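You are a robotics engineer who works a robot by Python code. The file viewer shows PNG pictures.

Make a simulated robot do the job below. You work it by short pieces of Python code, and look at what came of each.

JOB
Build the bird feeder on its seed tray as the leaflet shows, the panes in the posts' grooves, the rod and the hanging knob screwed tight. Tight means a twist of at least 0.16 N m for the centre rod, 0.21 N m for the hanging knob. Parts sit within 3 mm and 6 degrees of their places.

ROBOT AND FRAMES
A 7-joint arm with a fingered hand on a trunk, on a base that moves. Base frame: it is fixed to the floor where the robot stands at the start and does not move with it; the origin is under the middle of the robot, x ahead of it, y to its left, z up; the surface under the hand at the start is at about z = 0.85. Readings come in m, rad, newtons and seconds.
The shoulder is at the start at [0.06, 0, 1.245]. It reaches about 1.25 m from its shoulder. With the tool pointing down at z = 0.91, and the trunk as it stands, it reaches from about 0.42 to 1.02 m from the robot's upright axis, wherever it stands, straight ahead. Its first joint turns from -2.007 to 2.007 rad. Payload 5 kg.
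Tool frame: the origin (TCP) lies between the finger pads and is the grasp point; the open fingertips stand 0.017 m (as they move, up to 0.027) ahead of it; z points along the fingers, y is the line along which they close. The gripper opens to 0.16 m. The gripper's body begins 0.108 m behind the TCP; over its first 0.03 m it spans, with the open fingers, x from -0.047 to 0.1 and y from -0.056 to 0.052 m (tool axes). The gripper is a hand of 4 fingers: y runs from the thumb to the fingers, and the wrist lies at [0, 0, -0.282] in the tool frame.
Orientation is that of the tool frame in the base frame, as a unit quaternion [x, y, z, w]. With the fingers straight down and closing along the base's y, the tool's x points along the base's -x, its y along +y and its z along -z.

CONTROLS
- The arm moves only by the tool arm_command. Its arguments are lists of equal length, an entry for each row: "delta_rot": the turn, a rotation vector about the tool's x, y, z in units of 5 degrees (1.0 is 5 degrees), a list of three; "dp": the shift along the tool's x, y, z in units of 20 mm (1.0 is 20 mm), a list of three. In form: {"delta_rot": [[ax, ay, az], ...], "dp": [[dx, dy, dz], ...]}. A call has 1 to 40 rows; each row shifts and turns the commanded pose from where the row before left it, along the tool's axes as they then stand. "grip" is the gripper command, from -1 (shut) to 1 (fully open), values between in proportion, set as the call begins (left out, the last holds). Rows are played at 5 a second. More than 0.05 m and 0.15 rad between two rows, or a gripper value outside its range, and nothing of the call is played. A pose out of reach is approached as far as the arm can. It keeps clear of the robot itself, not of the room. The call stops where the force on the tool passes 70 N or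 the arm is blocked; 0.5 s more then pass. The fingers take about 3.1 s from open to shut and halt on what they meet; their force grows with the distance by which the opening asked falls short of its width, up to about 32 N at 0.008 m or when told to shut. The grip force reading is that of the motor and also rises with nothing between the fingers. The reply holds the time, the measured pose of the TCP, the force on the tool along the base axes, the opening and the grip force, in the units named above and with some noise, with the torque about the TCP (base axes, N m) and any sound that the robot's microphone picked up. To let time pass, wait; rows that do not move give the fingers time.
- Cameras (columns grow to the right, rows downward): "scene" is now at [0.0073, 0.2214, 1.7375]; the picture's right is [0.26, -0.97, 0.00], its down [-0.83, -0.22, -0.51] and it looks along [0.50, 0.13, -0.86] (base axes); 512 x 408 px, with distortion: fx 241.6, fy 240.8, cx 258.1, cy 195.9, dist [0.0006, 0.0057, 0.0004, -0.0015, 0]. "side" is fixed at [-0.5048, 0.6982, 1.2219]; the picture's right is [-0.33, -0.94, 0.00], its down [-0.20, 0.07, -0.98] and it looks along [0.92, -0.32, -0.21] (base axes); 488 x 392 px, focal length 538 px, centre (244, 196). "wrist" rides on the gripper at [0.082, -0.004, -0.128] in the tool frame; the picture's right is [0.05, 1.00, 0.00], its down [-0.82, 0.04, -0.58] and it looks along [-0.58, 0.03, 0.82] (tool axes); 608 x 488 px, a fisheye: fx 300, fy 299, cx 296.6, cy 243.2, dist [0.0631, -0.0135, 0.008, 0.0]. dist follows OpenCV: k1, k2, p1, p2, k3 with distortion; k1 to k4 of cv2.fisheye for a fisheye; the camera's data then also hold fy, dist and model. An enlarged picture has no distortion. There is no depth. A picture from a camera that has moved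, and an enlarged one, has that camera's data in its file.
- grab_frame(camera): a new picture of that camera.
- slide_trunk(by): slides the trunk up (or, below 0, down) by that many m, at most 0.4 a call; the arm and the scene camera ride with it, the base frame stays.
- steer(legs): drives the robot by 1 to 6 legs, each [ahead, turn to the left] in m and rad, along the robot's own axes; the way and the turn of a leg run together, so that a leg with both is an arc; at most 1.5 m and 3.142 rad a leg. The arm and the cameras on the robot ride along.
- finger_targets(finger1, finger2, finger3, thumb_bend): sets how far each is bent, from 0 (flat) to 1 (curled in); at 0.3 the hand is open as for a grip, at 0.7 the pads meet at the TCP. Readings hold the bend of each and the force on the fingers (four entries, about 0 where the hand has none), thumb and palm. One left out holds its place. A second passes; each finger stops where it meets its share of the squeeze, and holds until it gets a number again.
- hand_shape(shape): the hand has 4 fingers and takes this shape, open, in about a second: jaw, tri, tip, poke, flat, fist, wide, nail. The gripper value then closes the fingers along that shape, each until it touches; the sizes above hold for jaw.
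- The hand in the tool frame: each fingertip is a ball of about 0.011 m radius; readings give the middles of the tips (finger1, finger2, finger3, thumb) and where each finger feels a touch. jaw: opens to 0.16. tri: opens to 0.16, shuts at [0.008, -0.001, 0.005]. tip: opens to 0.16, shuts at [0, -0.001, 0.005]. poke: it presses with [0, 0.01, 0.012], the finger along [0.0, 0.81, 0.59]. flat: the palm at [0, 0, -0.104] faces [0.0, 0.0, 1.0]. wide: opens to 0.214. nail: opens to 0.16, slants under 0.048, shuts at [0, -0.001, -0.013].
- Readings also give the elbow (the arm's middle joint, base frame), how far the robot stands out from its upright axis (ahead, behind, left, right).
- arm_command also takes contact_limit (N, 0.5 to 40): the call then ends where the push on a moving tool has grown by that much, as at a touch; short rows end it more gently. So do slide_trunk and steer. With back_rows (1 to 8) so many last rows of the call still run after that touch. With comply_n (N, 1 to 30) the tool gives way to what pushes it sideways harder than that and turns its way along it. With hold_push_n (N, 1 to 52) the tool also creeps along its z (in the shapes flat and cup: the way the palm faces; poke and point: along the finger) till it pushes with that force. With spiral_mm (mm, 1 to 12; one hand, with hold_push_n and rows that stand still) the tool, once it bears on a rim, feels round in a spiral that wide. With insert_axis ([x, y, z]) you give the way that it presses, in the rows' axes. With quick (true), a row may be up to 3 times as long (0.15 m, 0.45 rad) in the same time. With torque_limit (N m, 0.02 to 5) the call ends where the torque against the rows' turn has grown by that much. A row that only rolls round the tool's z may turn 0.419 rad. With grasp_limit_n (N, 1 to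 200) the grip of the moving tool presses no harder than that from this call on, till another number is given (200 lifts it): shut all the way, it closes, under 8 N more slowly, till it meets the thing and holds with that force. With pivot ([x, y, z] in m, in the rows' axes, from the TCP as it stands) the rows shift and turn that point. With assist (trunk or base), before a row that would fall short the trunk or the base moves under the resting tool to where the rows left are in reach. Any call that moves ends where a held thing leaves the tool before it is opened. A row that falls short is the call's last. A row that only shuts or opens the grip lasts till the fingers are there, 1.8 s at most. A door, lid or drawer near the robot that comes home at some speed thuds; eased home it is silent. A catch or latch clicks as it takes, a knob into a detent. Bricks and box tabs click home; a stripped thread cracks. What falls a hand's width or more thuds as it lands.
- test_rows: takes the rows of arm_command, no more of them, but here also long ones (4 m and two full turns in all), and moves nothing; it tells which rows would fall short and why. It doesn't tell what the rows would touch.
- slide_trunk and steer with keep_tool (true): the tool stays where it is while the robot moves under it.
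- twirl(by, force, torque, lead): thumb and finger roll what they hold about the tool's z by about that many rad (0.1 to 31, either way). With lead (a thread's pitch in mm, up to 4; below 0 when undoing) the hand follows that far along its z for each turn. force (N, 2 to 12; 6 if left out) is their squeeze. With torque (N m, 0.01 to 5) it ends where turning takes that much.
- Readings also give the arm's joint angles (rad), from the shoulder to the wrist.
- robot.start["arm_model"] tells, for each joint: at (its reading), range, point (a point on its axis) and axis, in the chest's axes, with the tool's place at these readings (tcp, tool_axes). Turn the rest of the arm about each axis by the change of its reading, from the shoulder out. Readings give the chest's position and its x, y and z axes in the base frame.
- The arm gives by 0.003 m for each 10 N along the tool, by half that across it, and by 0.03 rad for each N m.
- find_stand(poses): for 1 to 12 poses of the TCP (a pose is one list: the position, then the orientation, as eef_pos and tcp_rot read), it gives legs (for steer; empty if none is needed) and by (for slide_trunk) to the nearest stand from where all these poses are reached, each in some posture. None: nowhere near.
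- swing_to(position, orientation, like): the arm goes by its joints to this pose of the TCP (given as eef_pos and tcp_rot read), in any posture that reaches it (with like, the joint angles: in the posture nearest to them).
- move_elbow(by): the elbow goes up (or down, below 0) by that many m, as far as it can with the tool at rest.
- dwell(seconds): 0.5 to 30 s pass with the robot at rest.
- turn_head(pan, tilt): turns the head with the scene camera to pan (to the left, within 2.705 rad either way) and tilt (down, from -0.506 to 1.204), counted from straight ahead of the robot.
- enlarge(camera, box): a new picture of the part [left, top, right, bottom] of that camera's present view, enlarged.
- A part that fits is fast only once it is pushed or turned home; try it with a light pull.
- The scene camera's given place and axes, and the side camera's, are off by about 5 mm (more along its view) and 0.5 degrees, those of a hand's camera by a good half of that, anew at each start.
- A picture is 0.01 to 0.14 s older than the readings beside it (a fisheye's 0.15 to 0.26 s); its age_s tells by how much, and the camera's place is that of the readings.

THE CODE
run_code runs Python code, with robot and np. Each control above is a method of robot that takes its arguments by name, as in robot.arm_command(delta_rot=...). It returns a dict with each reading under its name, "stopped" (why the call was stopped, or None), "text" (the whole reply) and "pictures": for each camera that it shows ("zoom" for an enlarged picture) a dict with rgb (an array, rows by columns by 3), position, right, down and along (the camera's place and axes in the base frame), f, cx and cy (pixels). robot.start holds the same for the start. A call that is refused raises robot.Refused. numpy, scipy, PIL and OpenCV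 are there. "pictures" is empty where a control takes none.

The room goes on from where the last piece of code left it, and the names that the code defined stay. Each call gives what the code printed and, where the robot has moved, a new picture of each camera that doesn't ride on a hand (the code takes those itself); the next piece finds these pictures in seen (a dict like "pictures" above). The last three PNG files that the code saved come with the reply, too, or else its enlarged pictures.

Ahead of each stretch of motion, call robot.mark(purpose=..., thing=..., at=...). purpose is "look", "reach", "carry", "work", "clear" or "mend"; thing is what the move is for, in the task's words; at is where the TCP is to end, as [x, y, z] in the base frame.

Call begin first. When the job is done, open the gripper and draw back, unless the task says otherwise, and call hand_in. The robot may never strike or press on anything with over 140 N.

Request:
begin()

```text
The code runs in /workdir/runs/start0.
t: 0.0
eef_pos: [0.4423, 0.4402, 1.1682]
tcp_rot: [0.0, 1.0, -0.001, 0.0]
force: [0.6, -0.2, 0.0]
moment: [0.02, 0.0, -0.04]
finger_gap: 0.1602
gripper_force: 0.0
shape: jaw
bend: [0.3, 0.3, 0.3, 0.3]
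finger forces: [0.0, 0.0, 0.0, 0.1, 0.1, 0.0]
fingertips: [[0.0303, 0.0898, 0.0069], [-0.0009, 0.0903, 0.0071], [-0.0307, 0.0894, 0.0066], [0.0001, -0.0919, 0.0038]]
joint angles: [-0.387, 0.363, 0.567, 1.932, -0.244, 0.913, -0.494]
elbow: [0.2497, 0.1039, 1.7002]
trunk travel left (down, up): [-0.6, 0.39]
robot x, y, heading: [0.0017, -0.0008, -0.001]
stands out: [0.505, 0.31, 0.542, 0.35]
chest position: [0.0009, 0.0009, 1.2446]
chest axes: [[1.0, 0.0, 0.0], [0.0, 1.0, -0.0002], [0.0, 0.0002, 1.0]]
head pan, tilt: [0.26, 1.031]
at 0 s; pictures: scene, side
```

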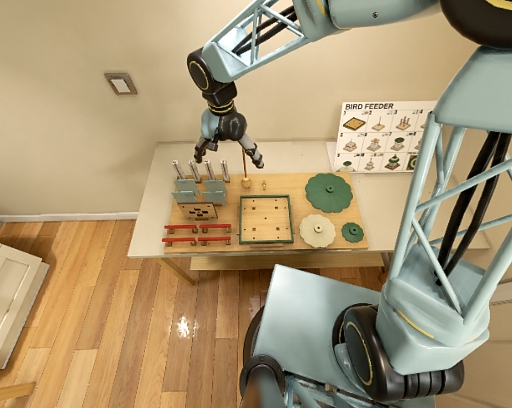

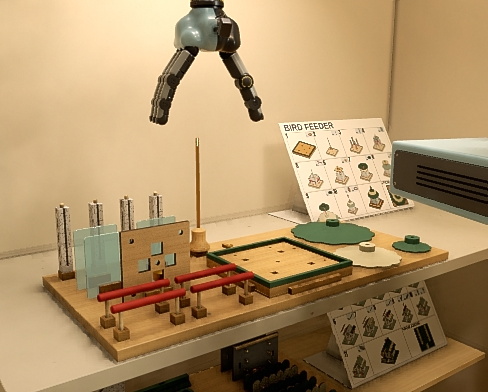

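```python
from PIL import Image
import numpy as np
def sv(p,name,scale=1):
    im=Image.fromarray(p['rgb'])
    if scale!=1: im=im.resize((int(im.width*scale),int(im.height*scale)),Image.LANCZOS)
    im.save(name)
print(robot.start.keys())
print(robot.start['arm_model'])
z1=robot.enlarge(camera='scene',box=[325,90,445,185])['pictures']['zoom']; sv(z1,'a.png')
z2=robot.enlarge(camera='side',box=[270,110,420,230])['pictures']['zoom']; sv(z2,'b.png')
z3=robot.enlarge(camera='scene',box=[155,145,275,255])['pictures']['zoom']; sv(z3,'c.png')
print(z1['rgb'].shape,{k:v for k,v in z1.items() if k!='rgb'})
```

```text
dict_keys(['stopped', 'text', 't', 'eef_pos', 'tcp_rot', 'force', 'moment', 'finger_gap', 'gripper_force', 'shape', 'bend', 'finger forces', 'fingertips', 'joint angles', 'elbow', 'trunk travel left (down, up)', 'robot x, y, heading', 'stands out', 'chest position', 'chest axes', 'head pan, tilt', 'pictures', 'arm_model'])
{'at': [-0.38729, 0.36355, 0.56793, 1.93278, -0.24435, 0.91316, -0.4948], 'range': [[-1.95477, 1.95477], [-0.31416, 2.70526], [-2.56563, 2.56563], [0.03491, 2.56563], [-2.86234, 2.86234], [-2.00713, 2.00713], [-3.00197, 3.00197]], 'point': [[0.0599, -0.0003, -0.0999], [0.0599, -0.0003, 0.0001], [0.1092, 0.0198, 0.1401], [0.247, 0.101, 0.4537], [0.3238, 0.2213, 0.3968], [0.4415, 0.4396, 0.2053], [0.4415, 0.4396, 0.1353]], 'axis': [[0.0, 0.0002, -1.0], [-0.3776, 0.926, 0.0002], [0.3292, 0.134, 0.9347], [-0.7839, 0.5907, 0.1913], [0.3758, 0.6966, -0.6112], [-0.8802, 0.4746, -0.0002], [0.0002, 0.0, -1.0]], 'slides': [False, False, False, False, False, False, False], 'tcp': [0.4416, 0.4396, -0.0764], 'tool_axes': [[-1.0, -0.0002, -0.0002], [-0.0002, 1.0, 0.0], [0.0002, 0.0, -1.0]]}
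(410, 512, 3) {'position': array([0.0073, 0.2214, 1.7375]), 'right': array([ 2.566e-01, -9.665e-01,  2.000e-04]), 'down': array([-0.8291, -0.2202, -0.5139]), 'along': array([ 0.4968,  0.1317, -0.8578]), 'f': 1029.8, 'cx': -285.4, 'cy': 454.6, 'age_s': 0.024}
at 0 s; pictures: a.png, b.png, c.png
```

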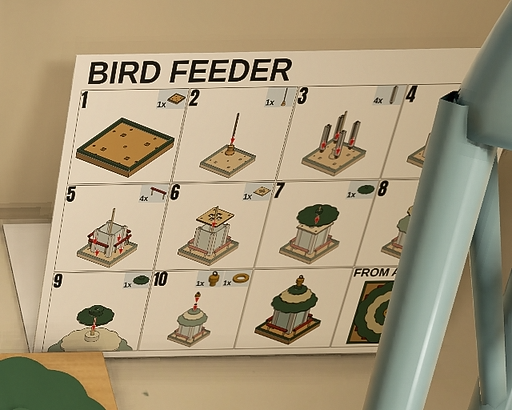

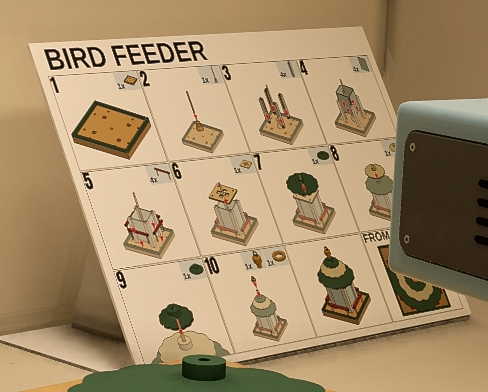

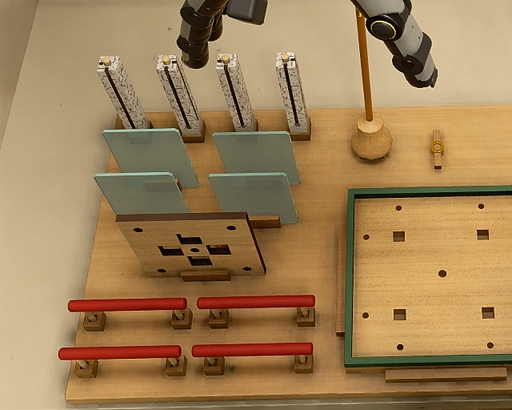

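```python
def zoom(cam,box,name=None,scale=1):
    p=robot.enlarge(camera=cam,box=box)['pictures']['zoom']
    if name: sv(p,name,scale)
    return p
def mosaic(ps,name,cols=2,scale=1):
    ims=[Image.fromarray(p['rgb']) if isinstance(p,dict) else p for p in ps]
    w=max(i.width for i in ims);h=max(i.height for i in ims)
    rows=(len(ims)+cols-1)//cols
    M=Image.new('RGB',(w*cols,h*rows))
    for k,i in enumerate(ims): M.paste(i,((k%cols)*w,(k//cols)*h))
    if scale!=1: M=M.resize((int(M.width*scale),int(M.height*scale)),Image.LANCZOS)
    M.save(name)
mosaic([zoom('scene',b) for b in ([338,108,390,150],[372,108,424,150],[333,135,385,177],[368,135,420,177])],'a.png',scale=1.5)
mosaic([zoom('side',b) for b in ([282,125,342,173],[332,120,392,168],[295,160,355,208],[345,155,405,203])],'b.png',scale=1.5)
```

```text
at 0 s; pictures: a.png, b.png
```

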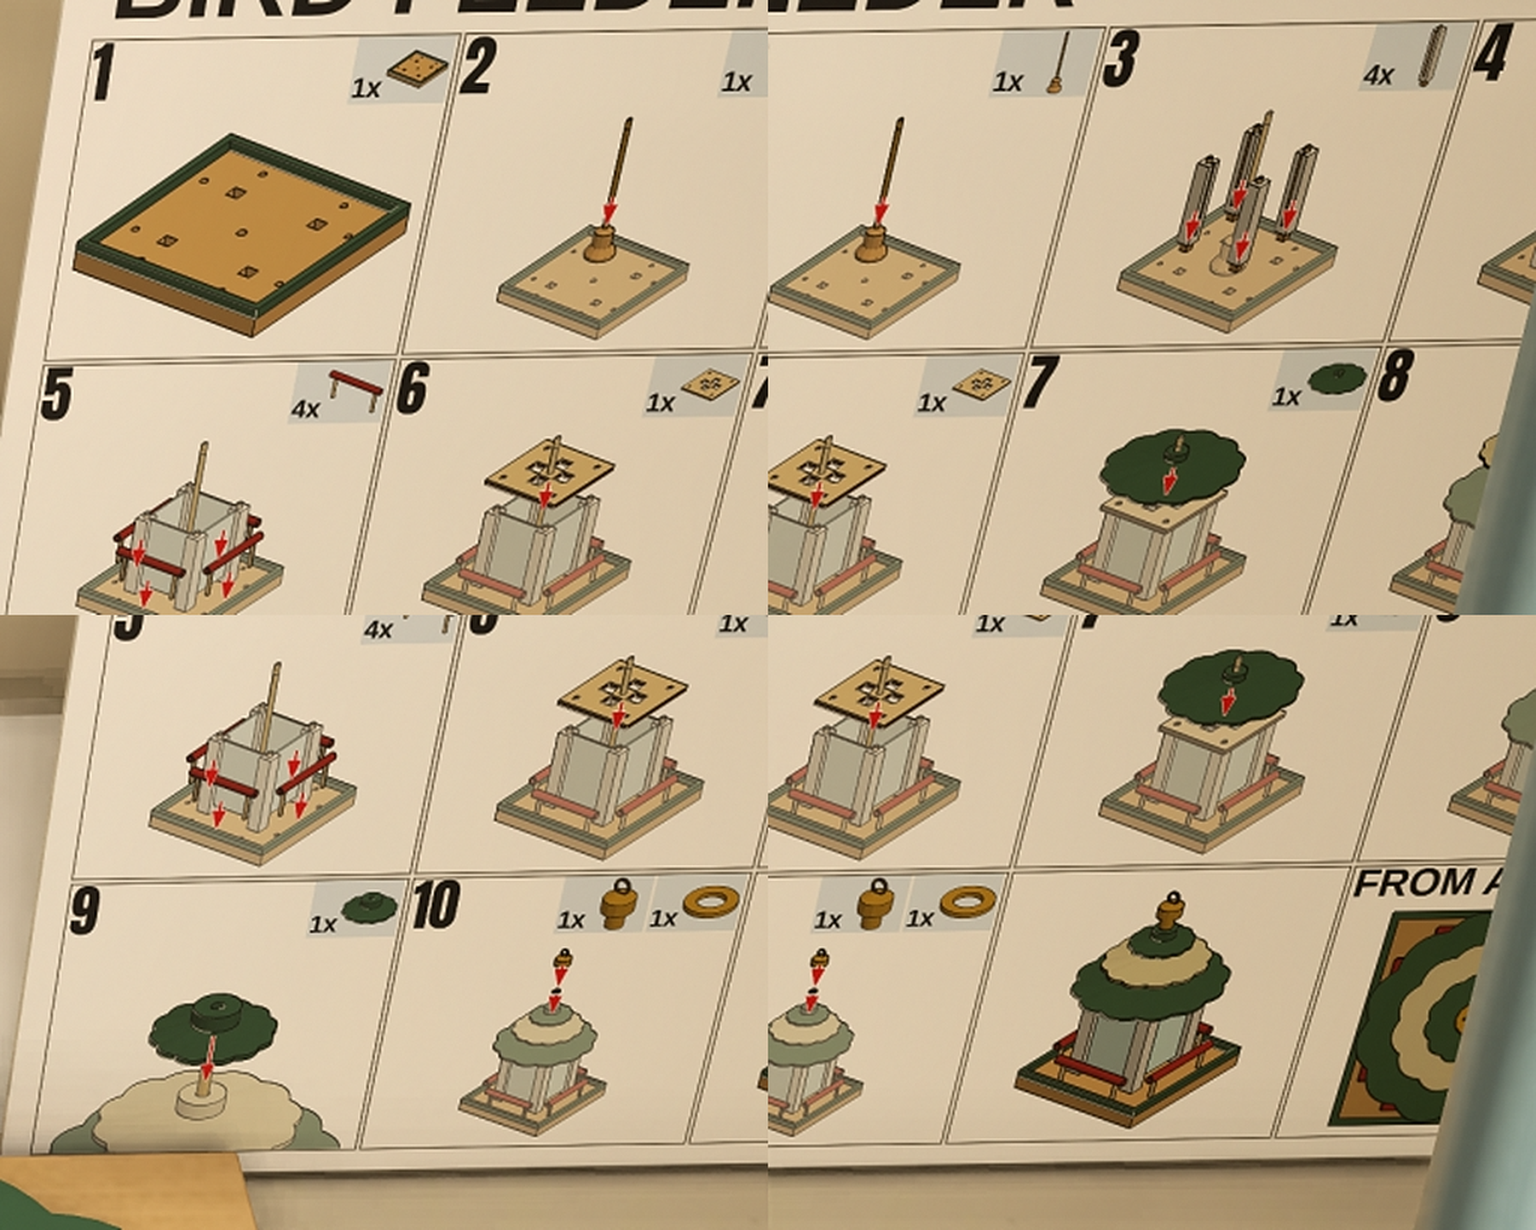

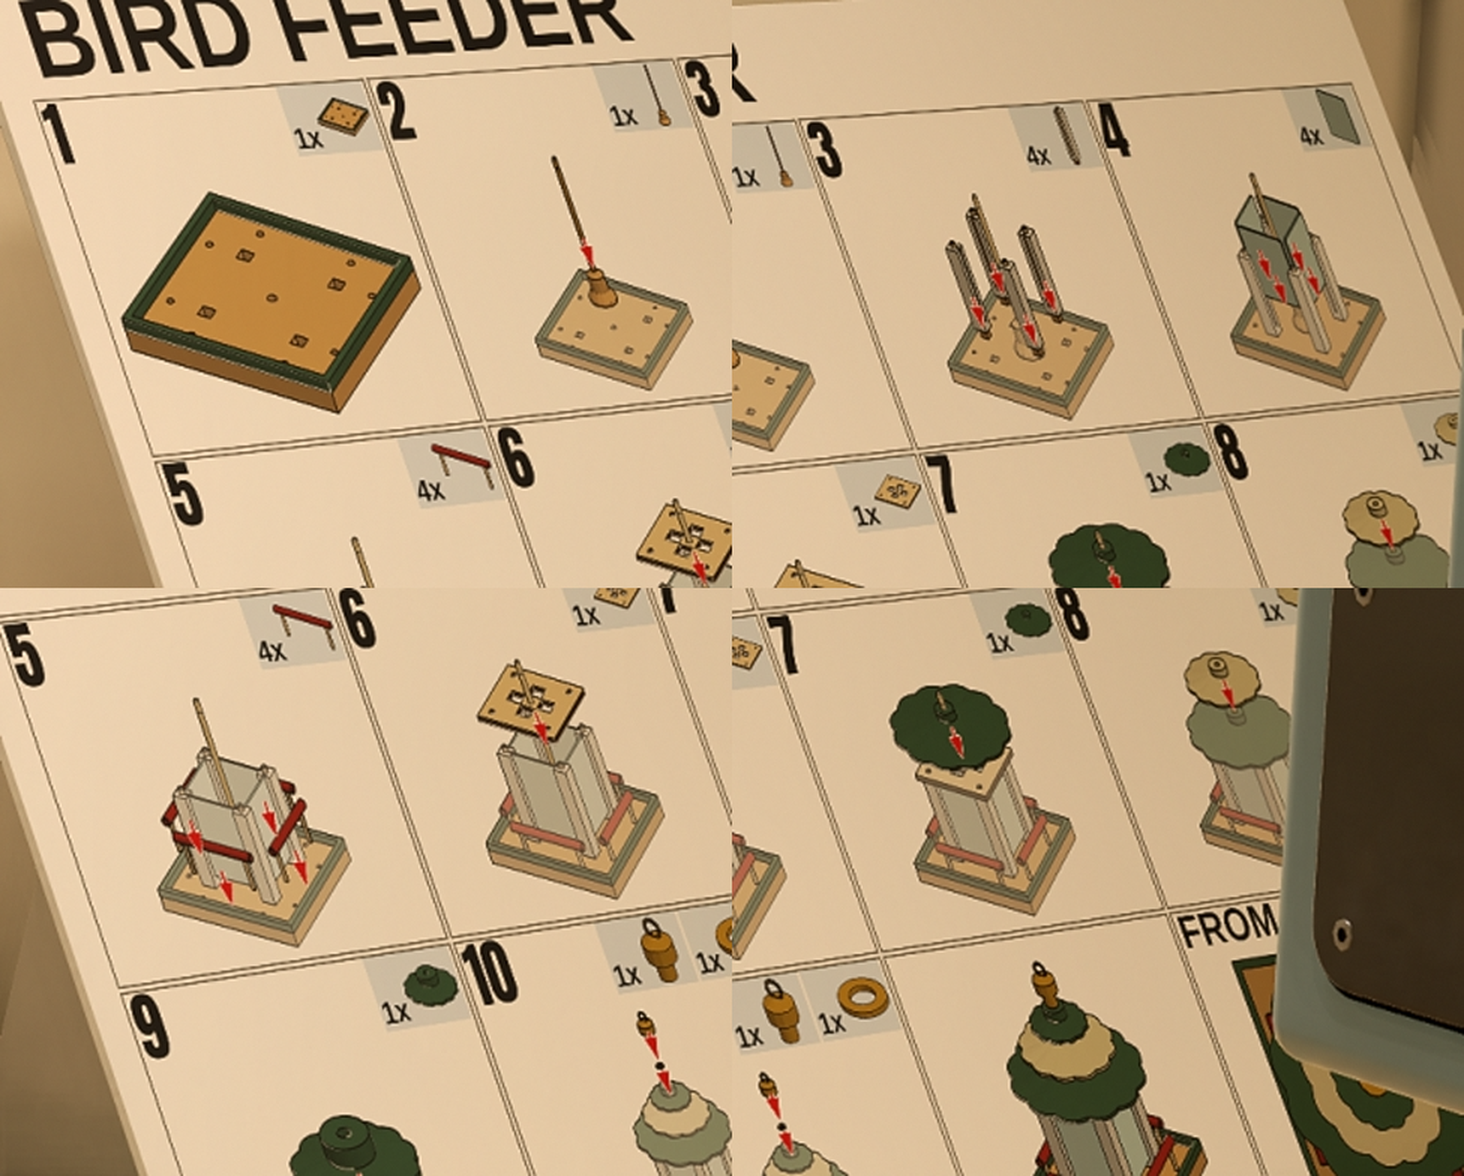

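```python
mosaic([zoom('scene',b) for b in ([165,152,235,208],[220,140,290,196],[158,198,238,262],[230,190,300,246])],'a.png',scale=1.5)
mosaic([zoom('side',b) for b in ([45,185,135,257],[110,185,200,257],[50,240,150,320],[170,200,260,272])],'b.png',scale=1.5)
mosaic([zoom('scene',[295,165,375,229]),zoom('scene',[295,200,375,264]),zoom('side',[280,195,380,275]),zoom('side',[340,215,440,295])],'c.png',scale=1.5)
```

```text
at 0 s; pictures: a.png, b.png, c.png
```

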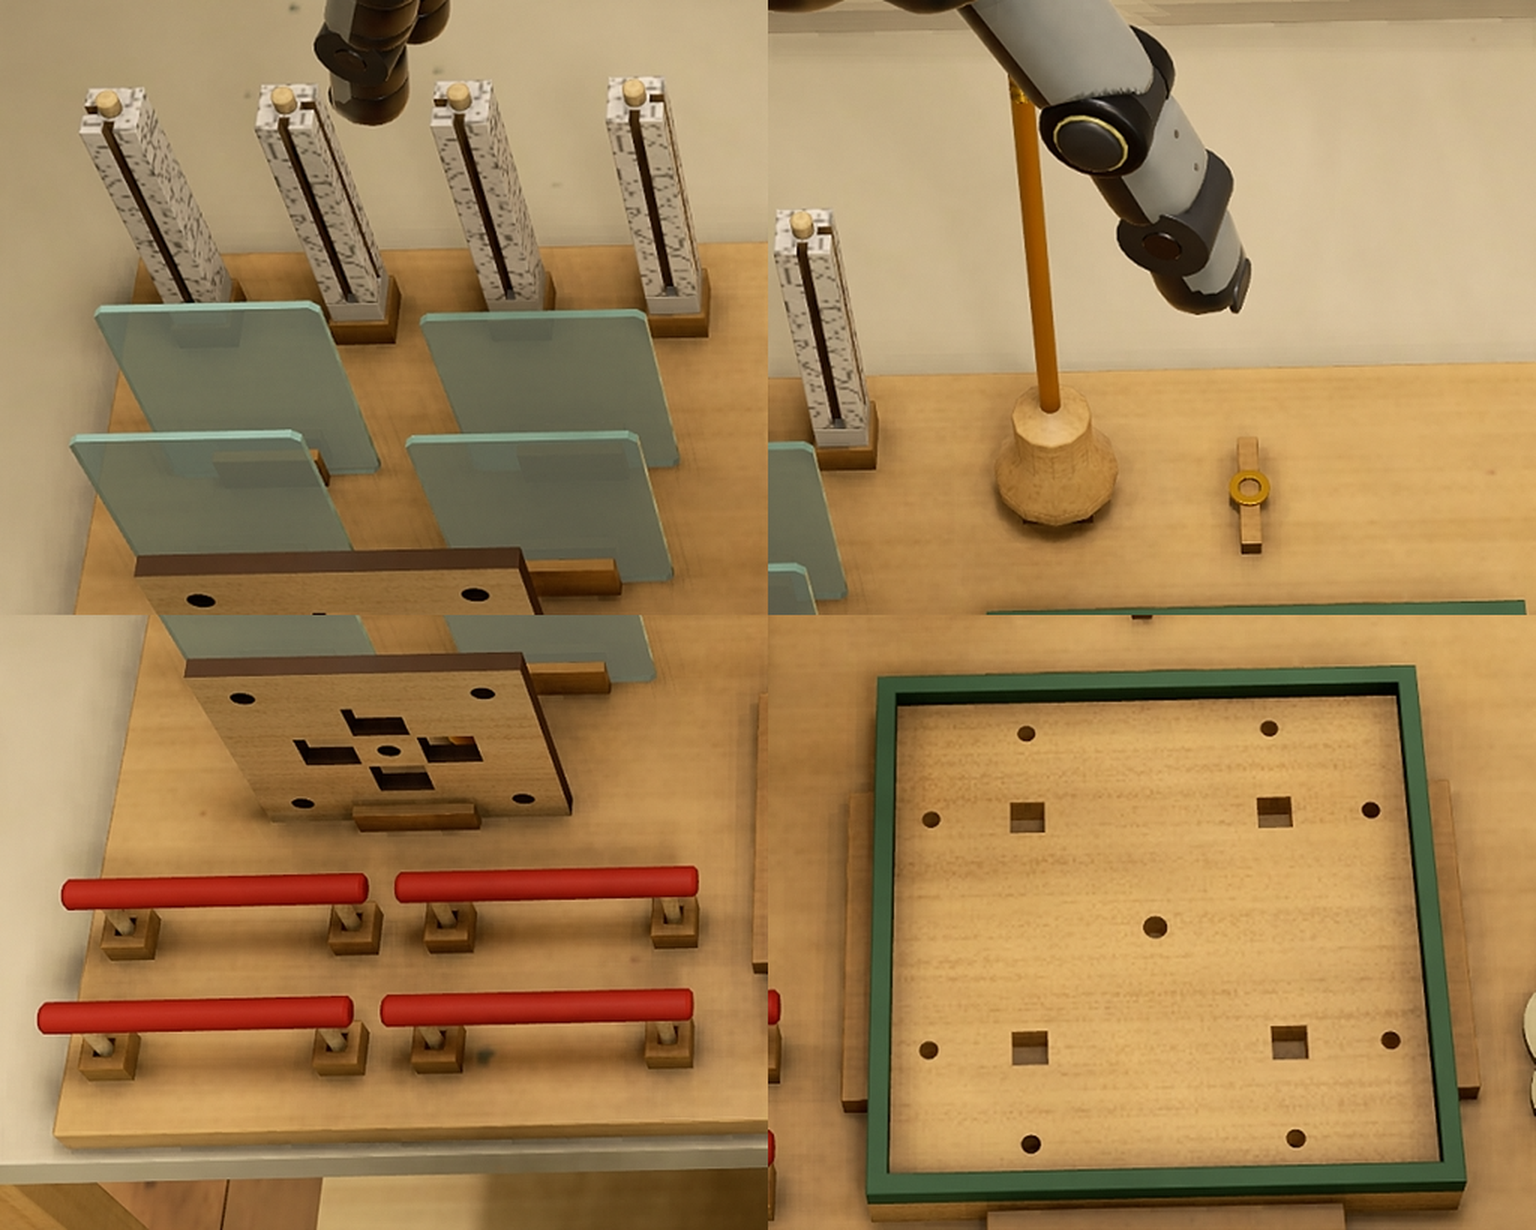

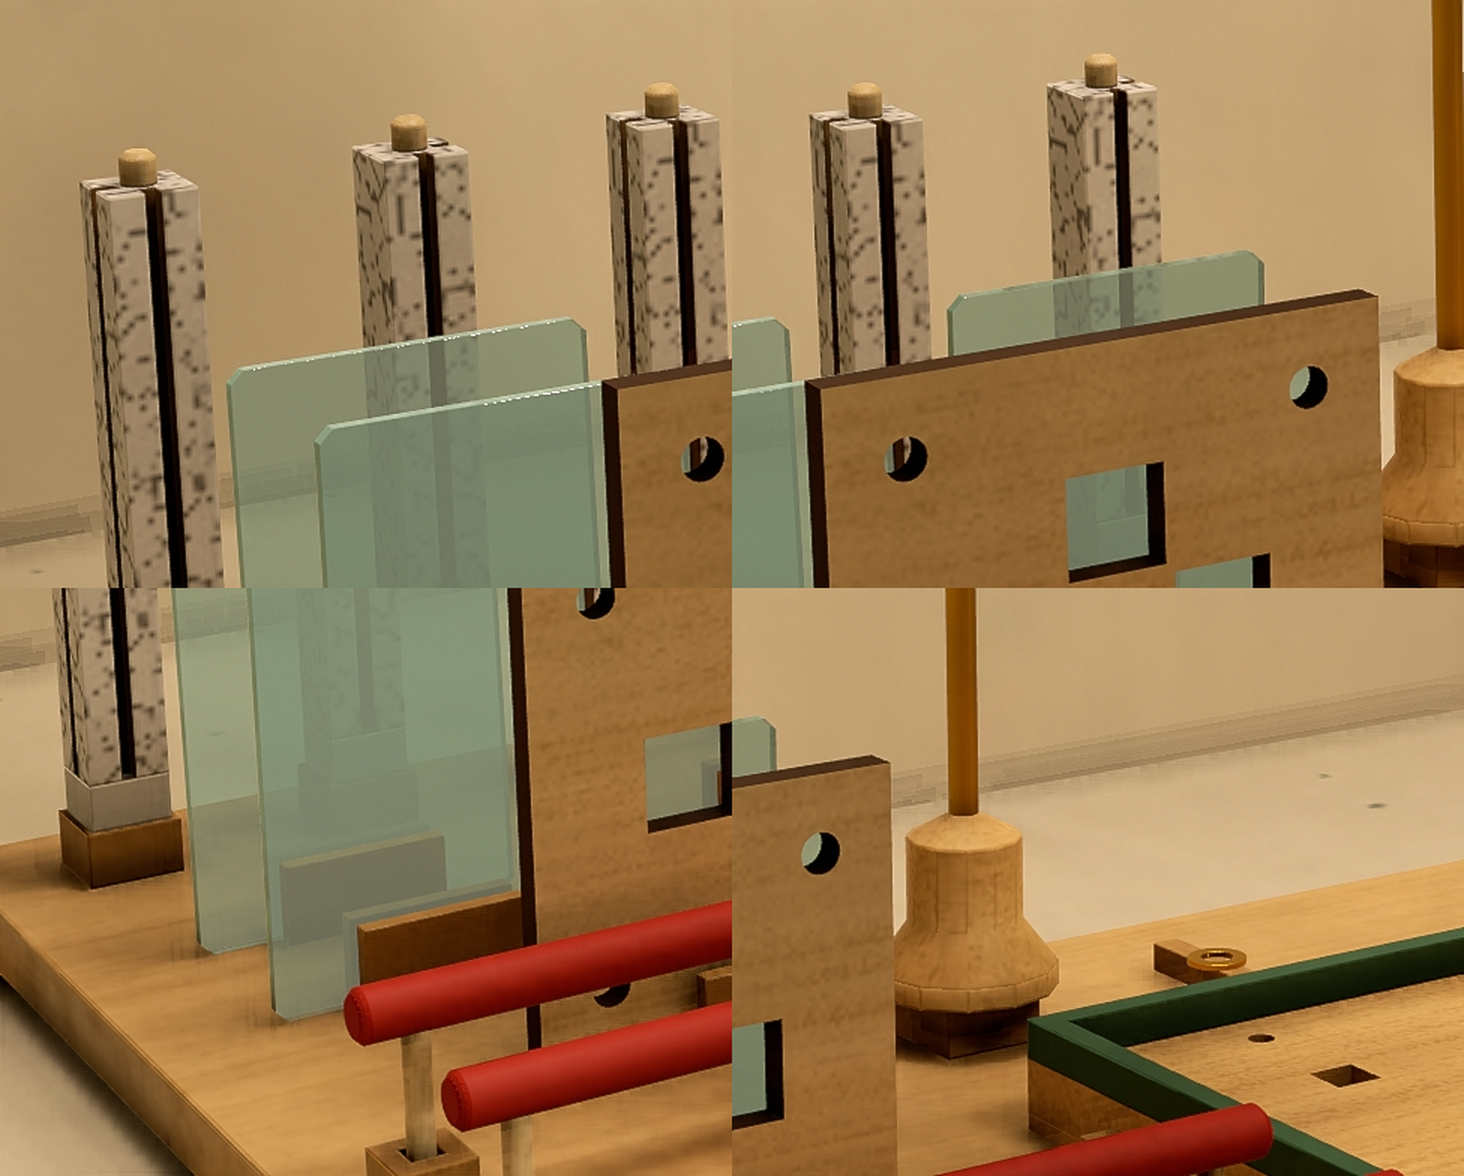

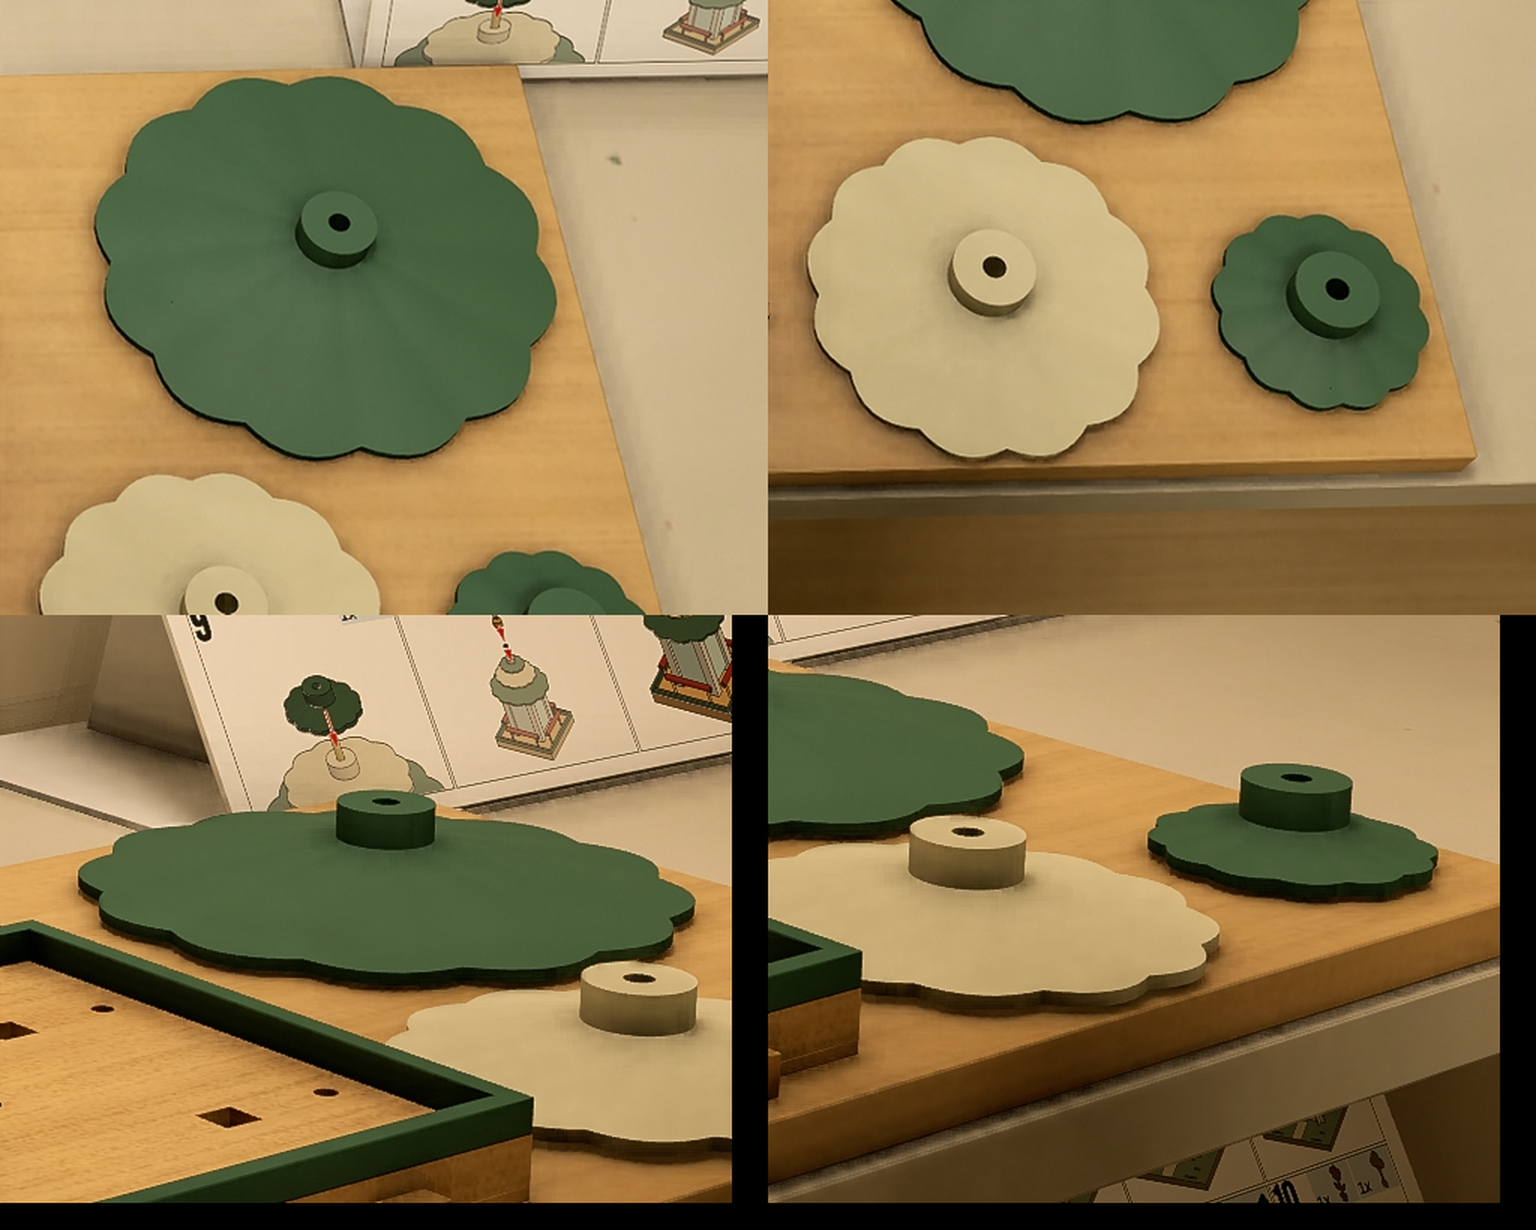

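```python
w0=robot.grab_frame(camera='wrist')['pictures']['wrist']; sv(w0,'a.png',2)
print({k:v for k,v in w0.items() if k!='rgb'})
s0=robot.grab_frame(camera='scene')['pictures']['scene']; sv(s0,'b.png',3)
d0=robot.grab_frame(camera='side')['pictures']['side']; sv(d0,'c.png',3)
print({k:v for k,v in s0.items() if k!='rgb'});print({k:v for k,v in d0.items() if k!='rgb'})
```

```text
{'position': array([0.3614, 0.4368, 1.2963]), 'right': array([-0.0516,  0.9987, -0.0016]), 'down': array([0.8151, 0.043 , 0.5777]), 'along': array([ 0.577 ,  0.0285, -0.8162]), 'f': 300.0, 'cx': 296.6, 'cy': 243.2, 'fy': 299.0, 'dist': array([ 0.0631, -0.0135,  0.008 ,  0.    ]), 'model': 'fisheye', 'age_s': 0.183}
{'position': array([0.0073, 0.2214, 1.7375]), 'right': array([ 2.566e-01, -9.665e-01,  2.000e-04]), 'down': array([-0.8291, -0.2202, -0.5139]), 'along': array([ 0.4968,  0.1317, -0.8578]), 'f': 241.6, 'cx': 258.1, 'cy': 195.9, 'fy': 240.8, 'dist': array([ 0.0006,  0.0057,  0.0004, -0.0015,  0.    ]), 'model': 'radial', 'age_s': 0.024}
{'position': array([-0.5048,  0.6982,  1.2219]), 'right': array([-0.3319, -0.9433,  0.    ]), 'down': array([-0.1976,  0.0695, -0.9778]), 'along': array([ 0.9224, -0.3245, -0.2095]), 'f': 538.5, 'cx': 244.0, 'cy': 196.0, 'age_s': 0.066}
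at 0 s; pictures: a.png, b.png, c.png
```

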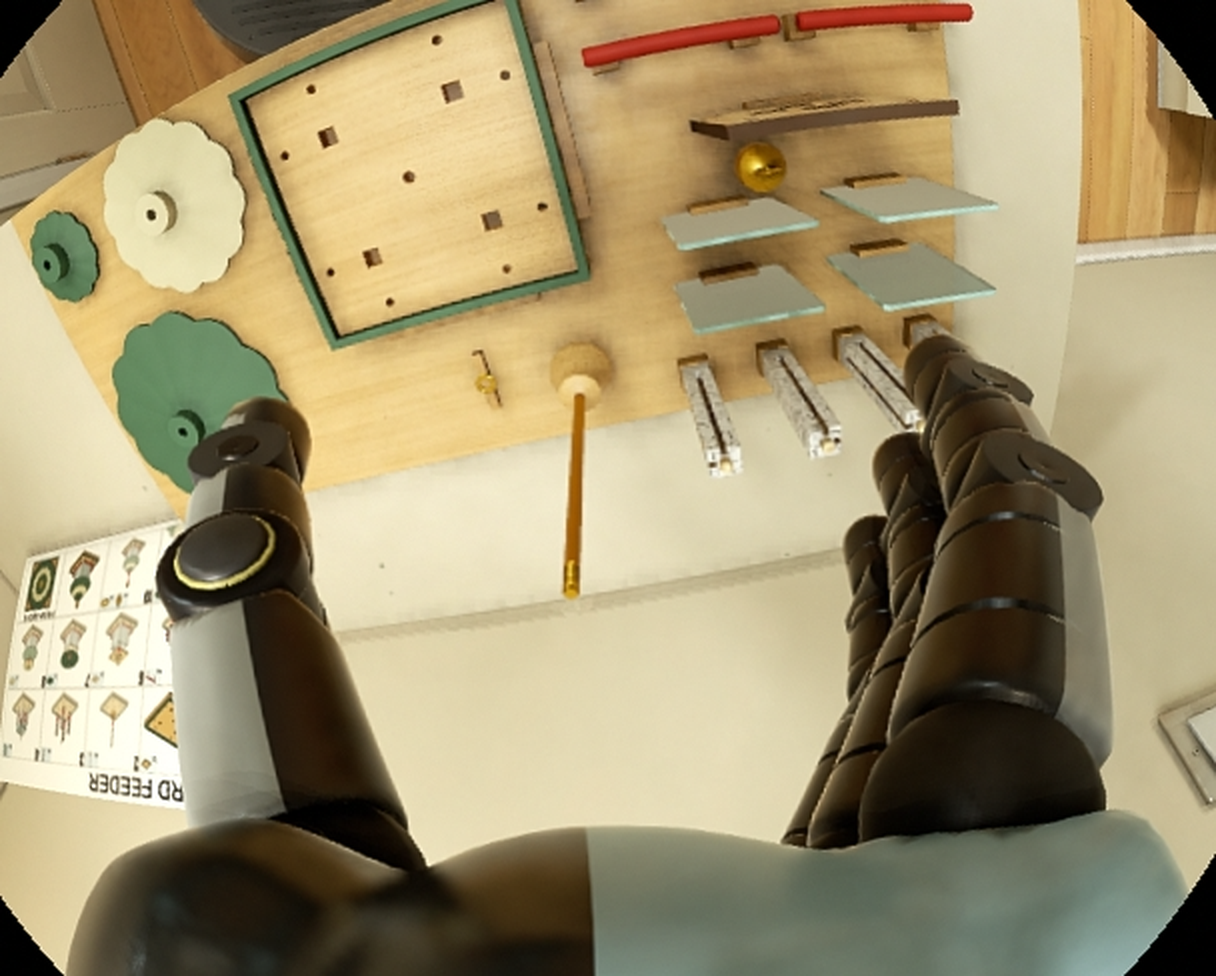

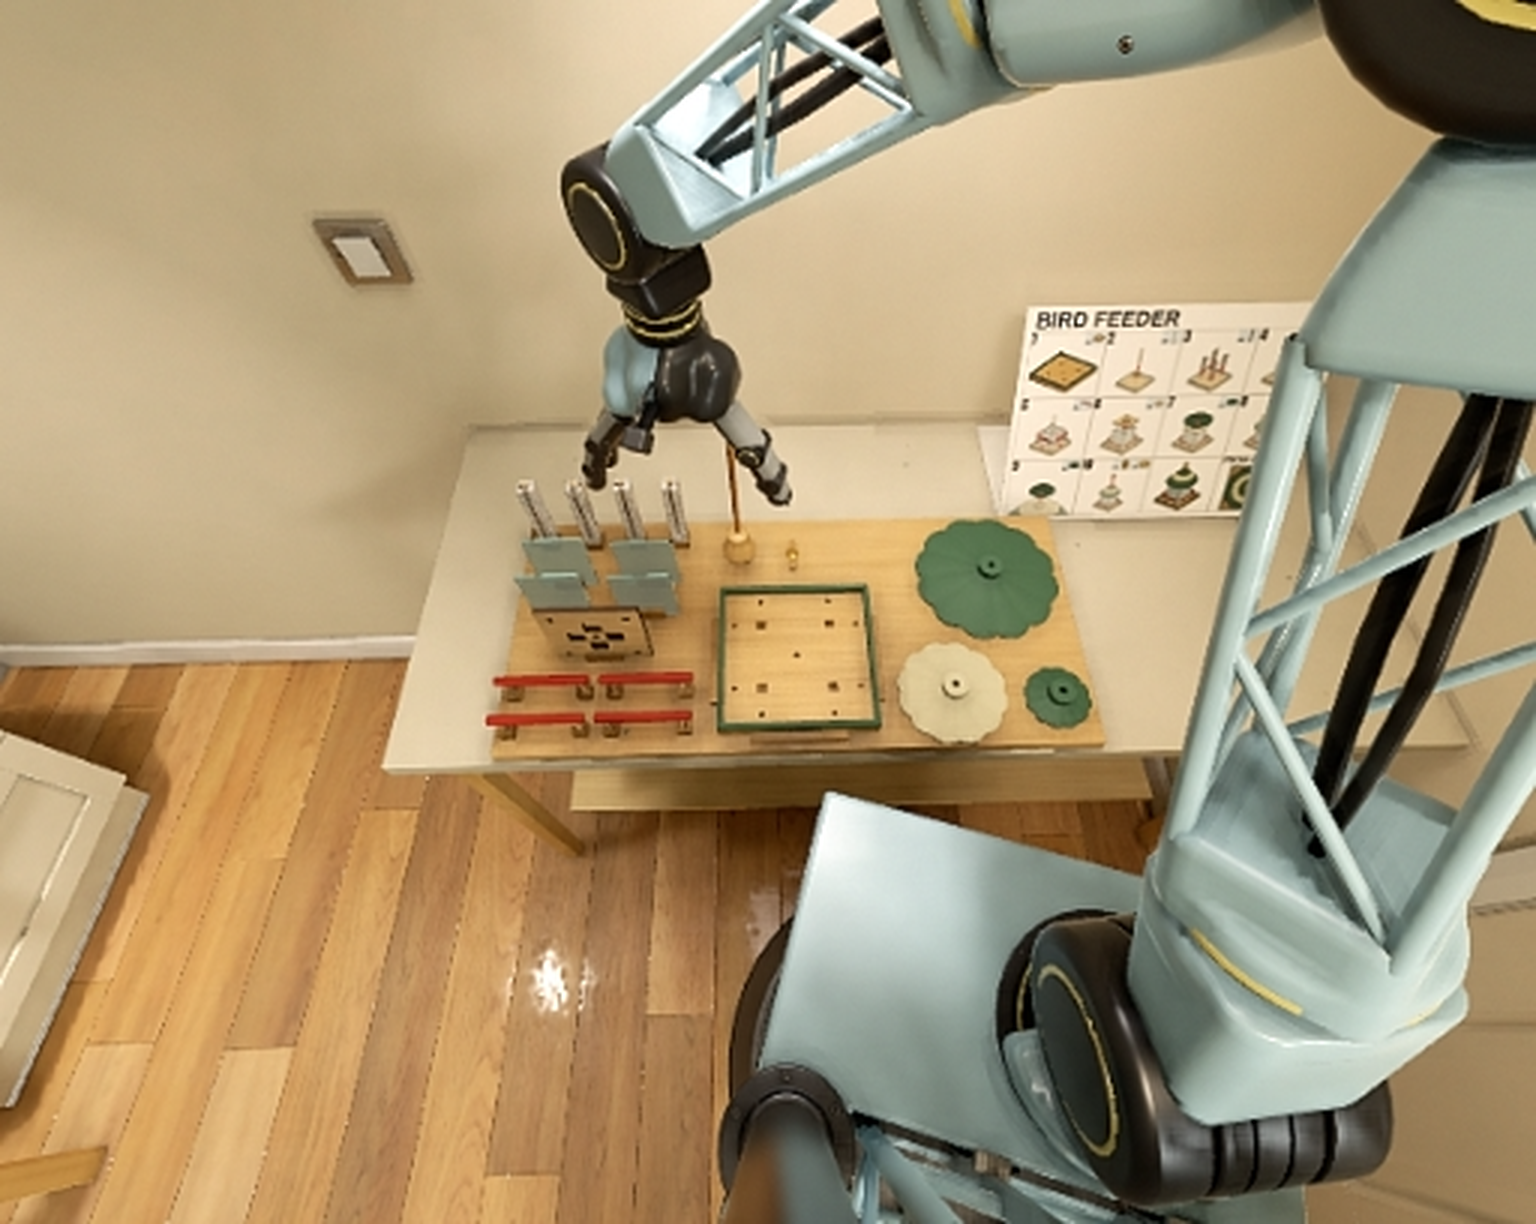

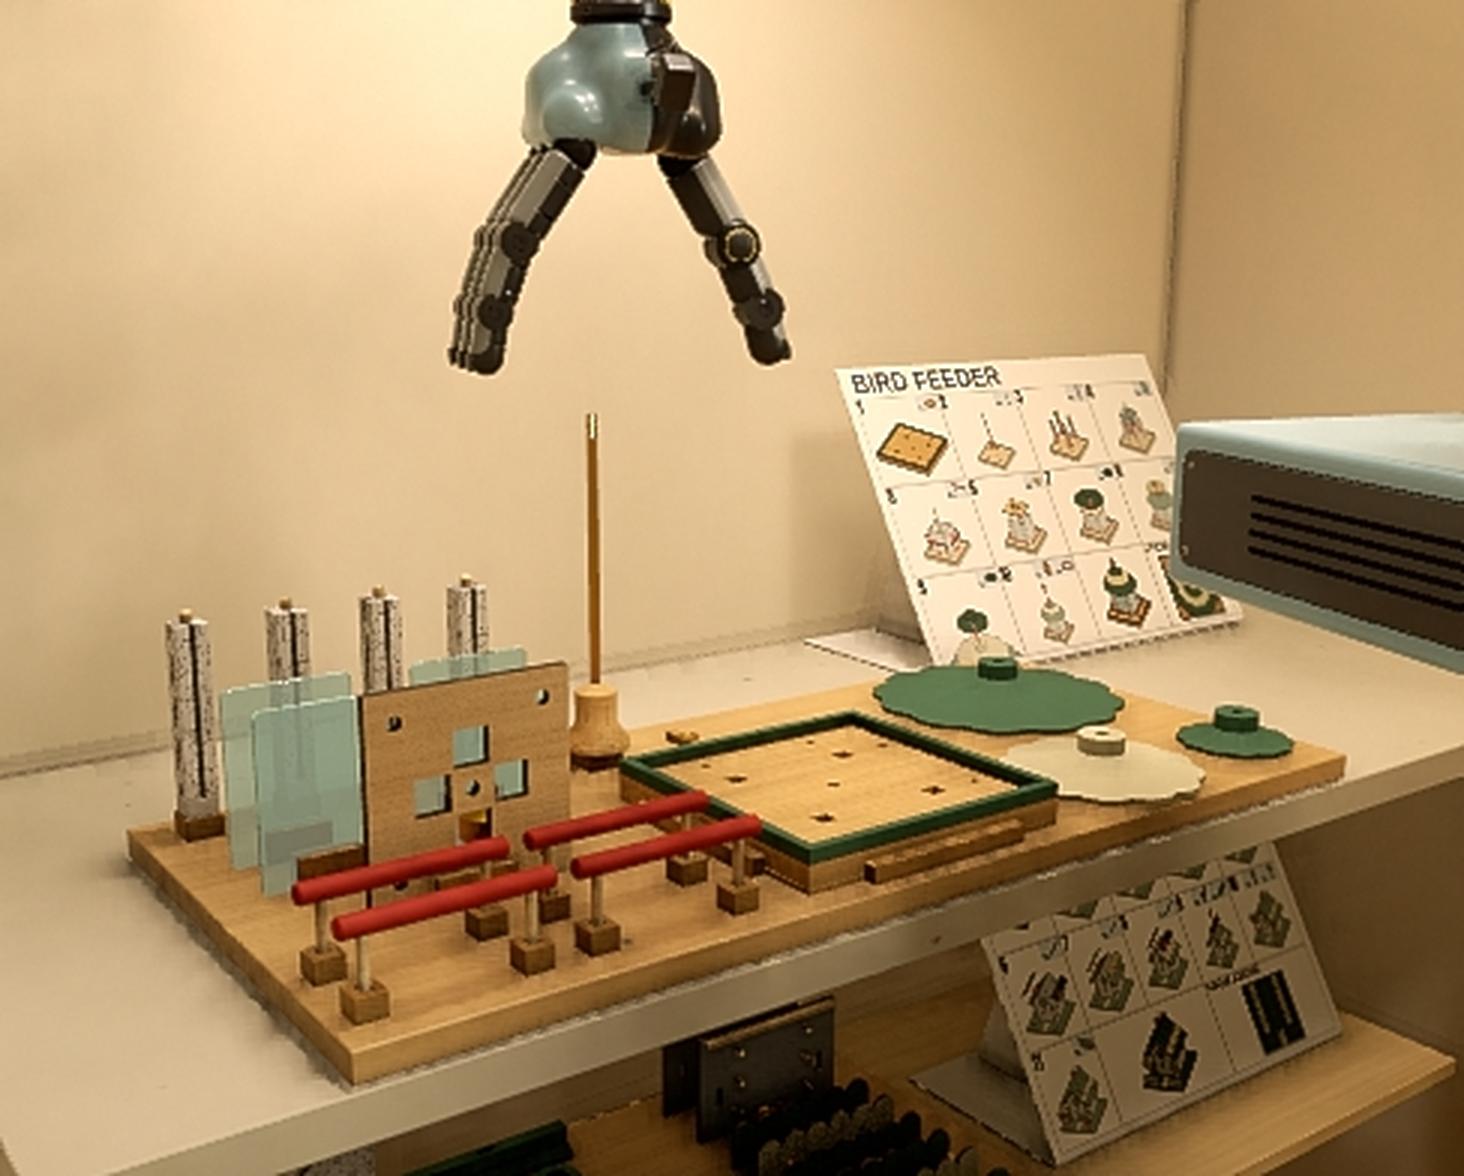

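```python
W1=zoom('wrist',[110,0,310,180],'a.png',2)
W2=zoom('wrist',[310,30,510,190],'b.png',2)
W3=zoom('wrist',[220,150,420,310],'c.png',2)
for p in (W1,W2,W3): print(p['rgb'].shape,{k:v for k,v in p.items() if k!='rgb'})
```

```text
(608, 608, 3) {'position': array([0.3614, 0.4368, 1.2963]), 'right': array([-0.0516,  0.9987, -0.0016]), 'down': array([0.8151, 0.043 , 0.5777]), 'along': array([ 0.577 ,  0.0285, -0.8162]), 'f': 641.3, 'cx': 571.1, 'cy': 745.1, 'age_s': 0.183}
(608, 608, 3) {'position': array([0.3614, 0.4368, 1.2963]), 'right': array([-0.0516,  0.9987, -0.0016]), 'down': array([0.8151, 0.043 , 0.5777]), 'along': array([ 0.577 ,  0.0285, -0.8162]), 'f': 635.3, 'cx': -28.9, 'cy': 679.9, 'age_s': 0.183}
(608, 608, 3) {'position': array([0.3614, 0.4368, 1.2963]), 'right': array([-0.0516,  0.9987, -0.0016]), 'down': array([0.8151, 0.043 , 0.5777]), 'along': array([ 0.577 ,  0.0285, -0.8162]), 'f': 854.8, 'cx': 228.2, 'cy': 346.0, 'age_s': 0.183}
at 0 s; pictures: a.png, b.png, c.png
```

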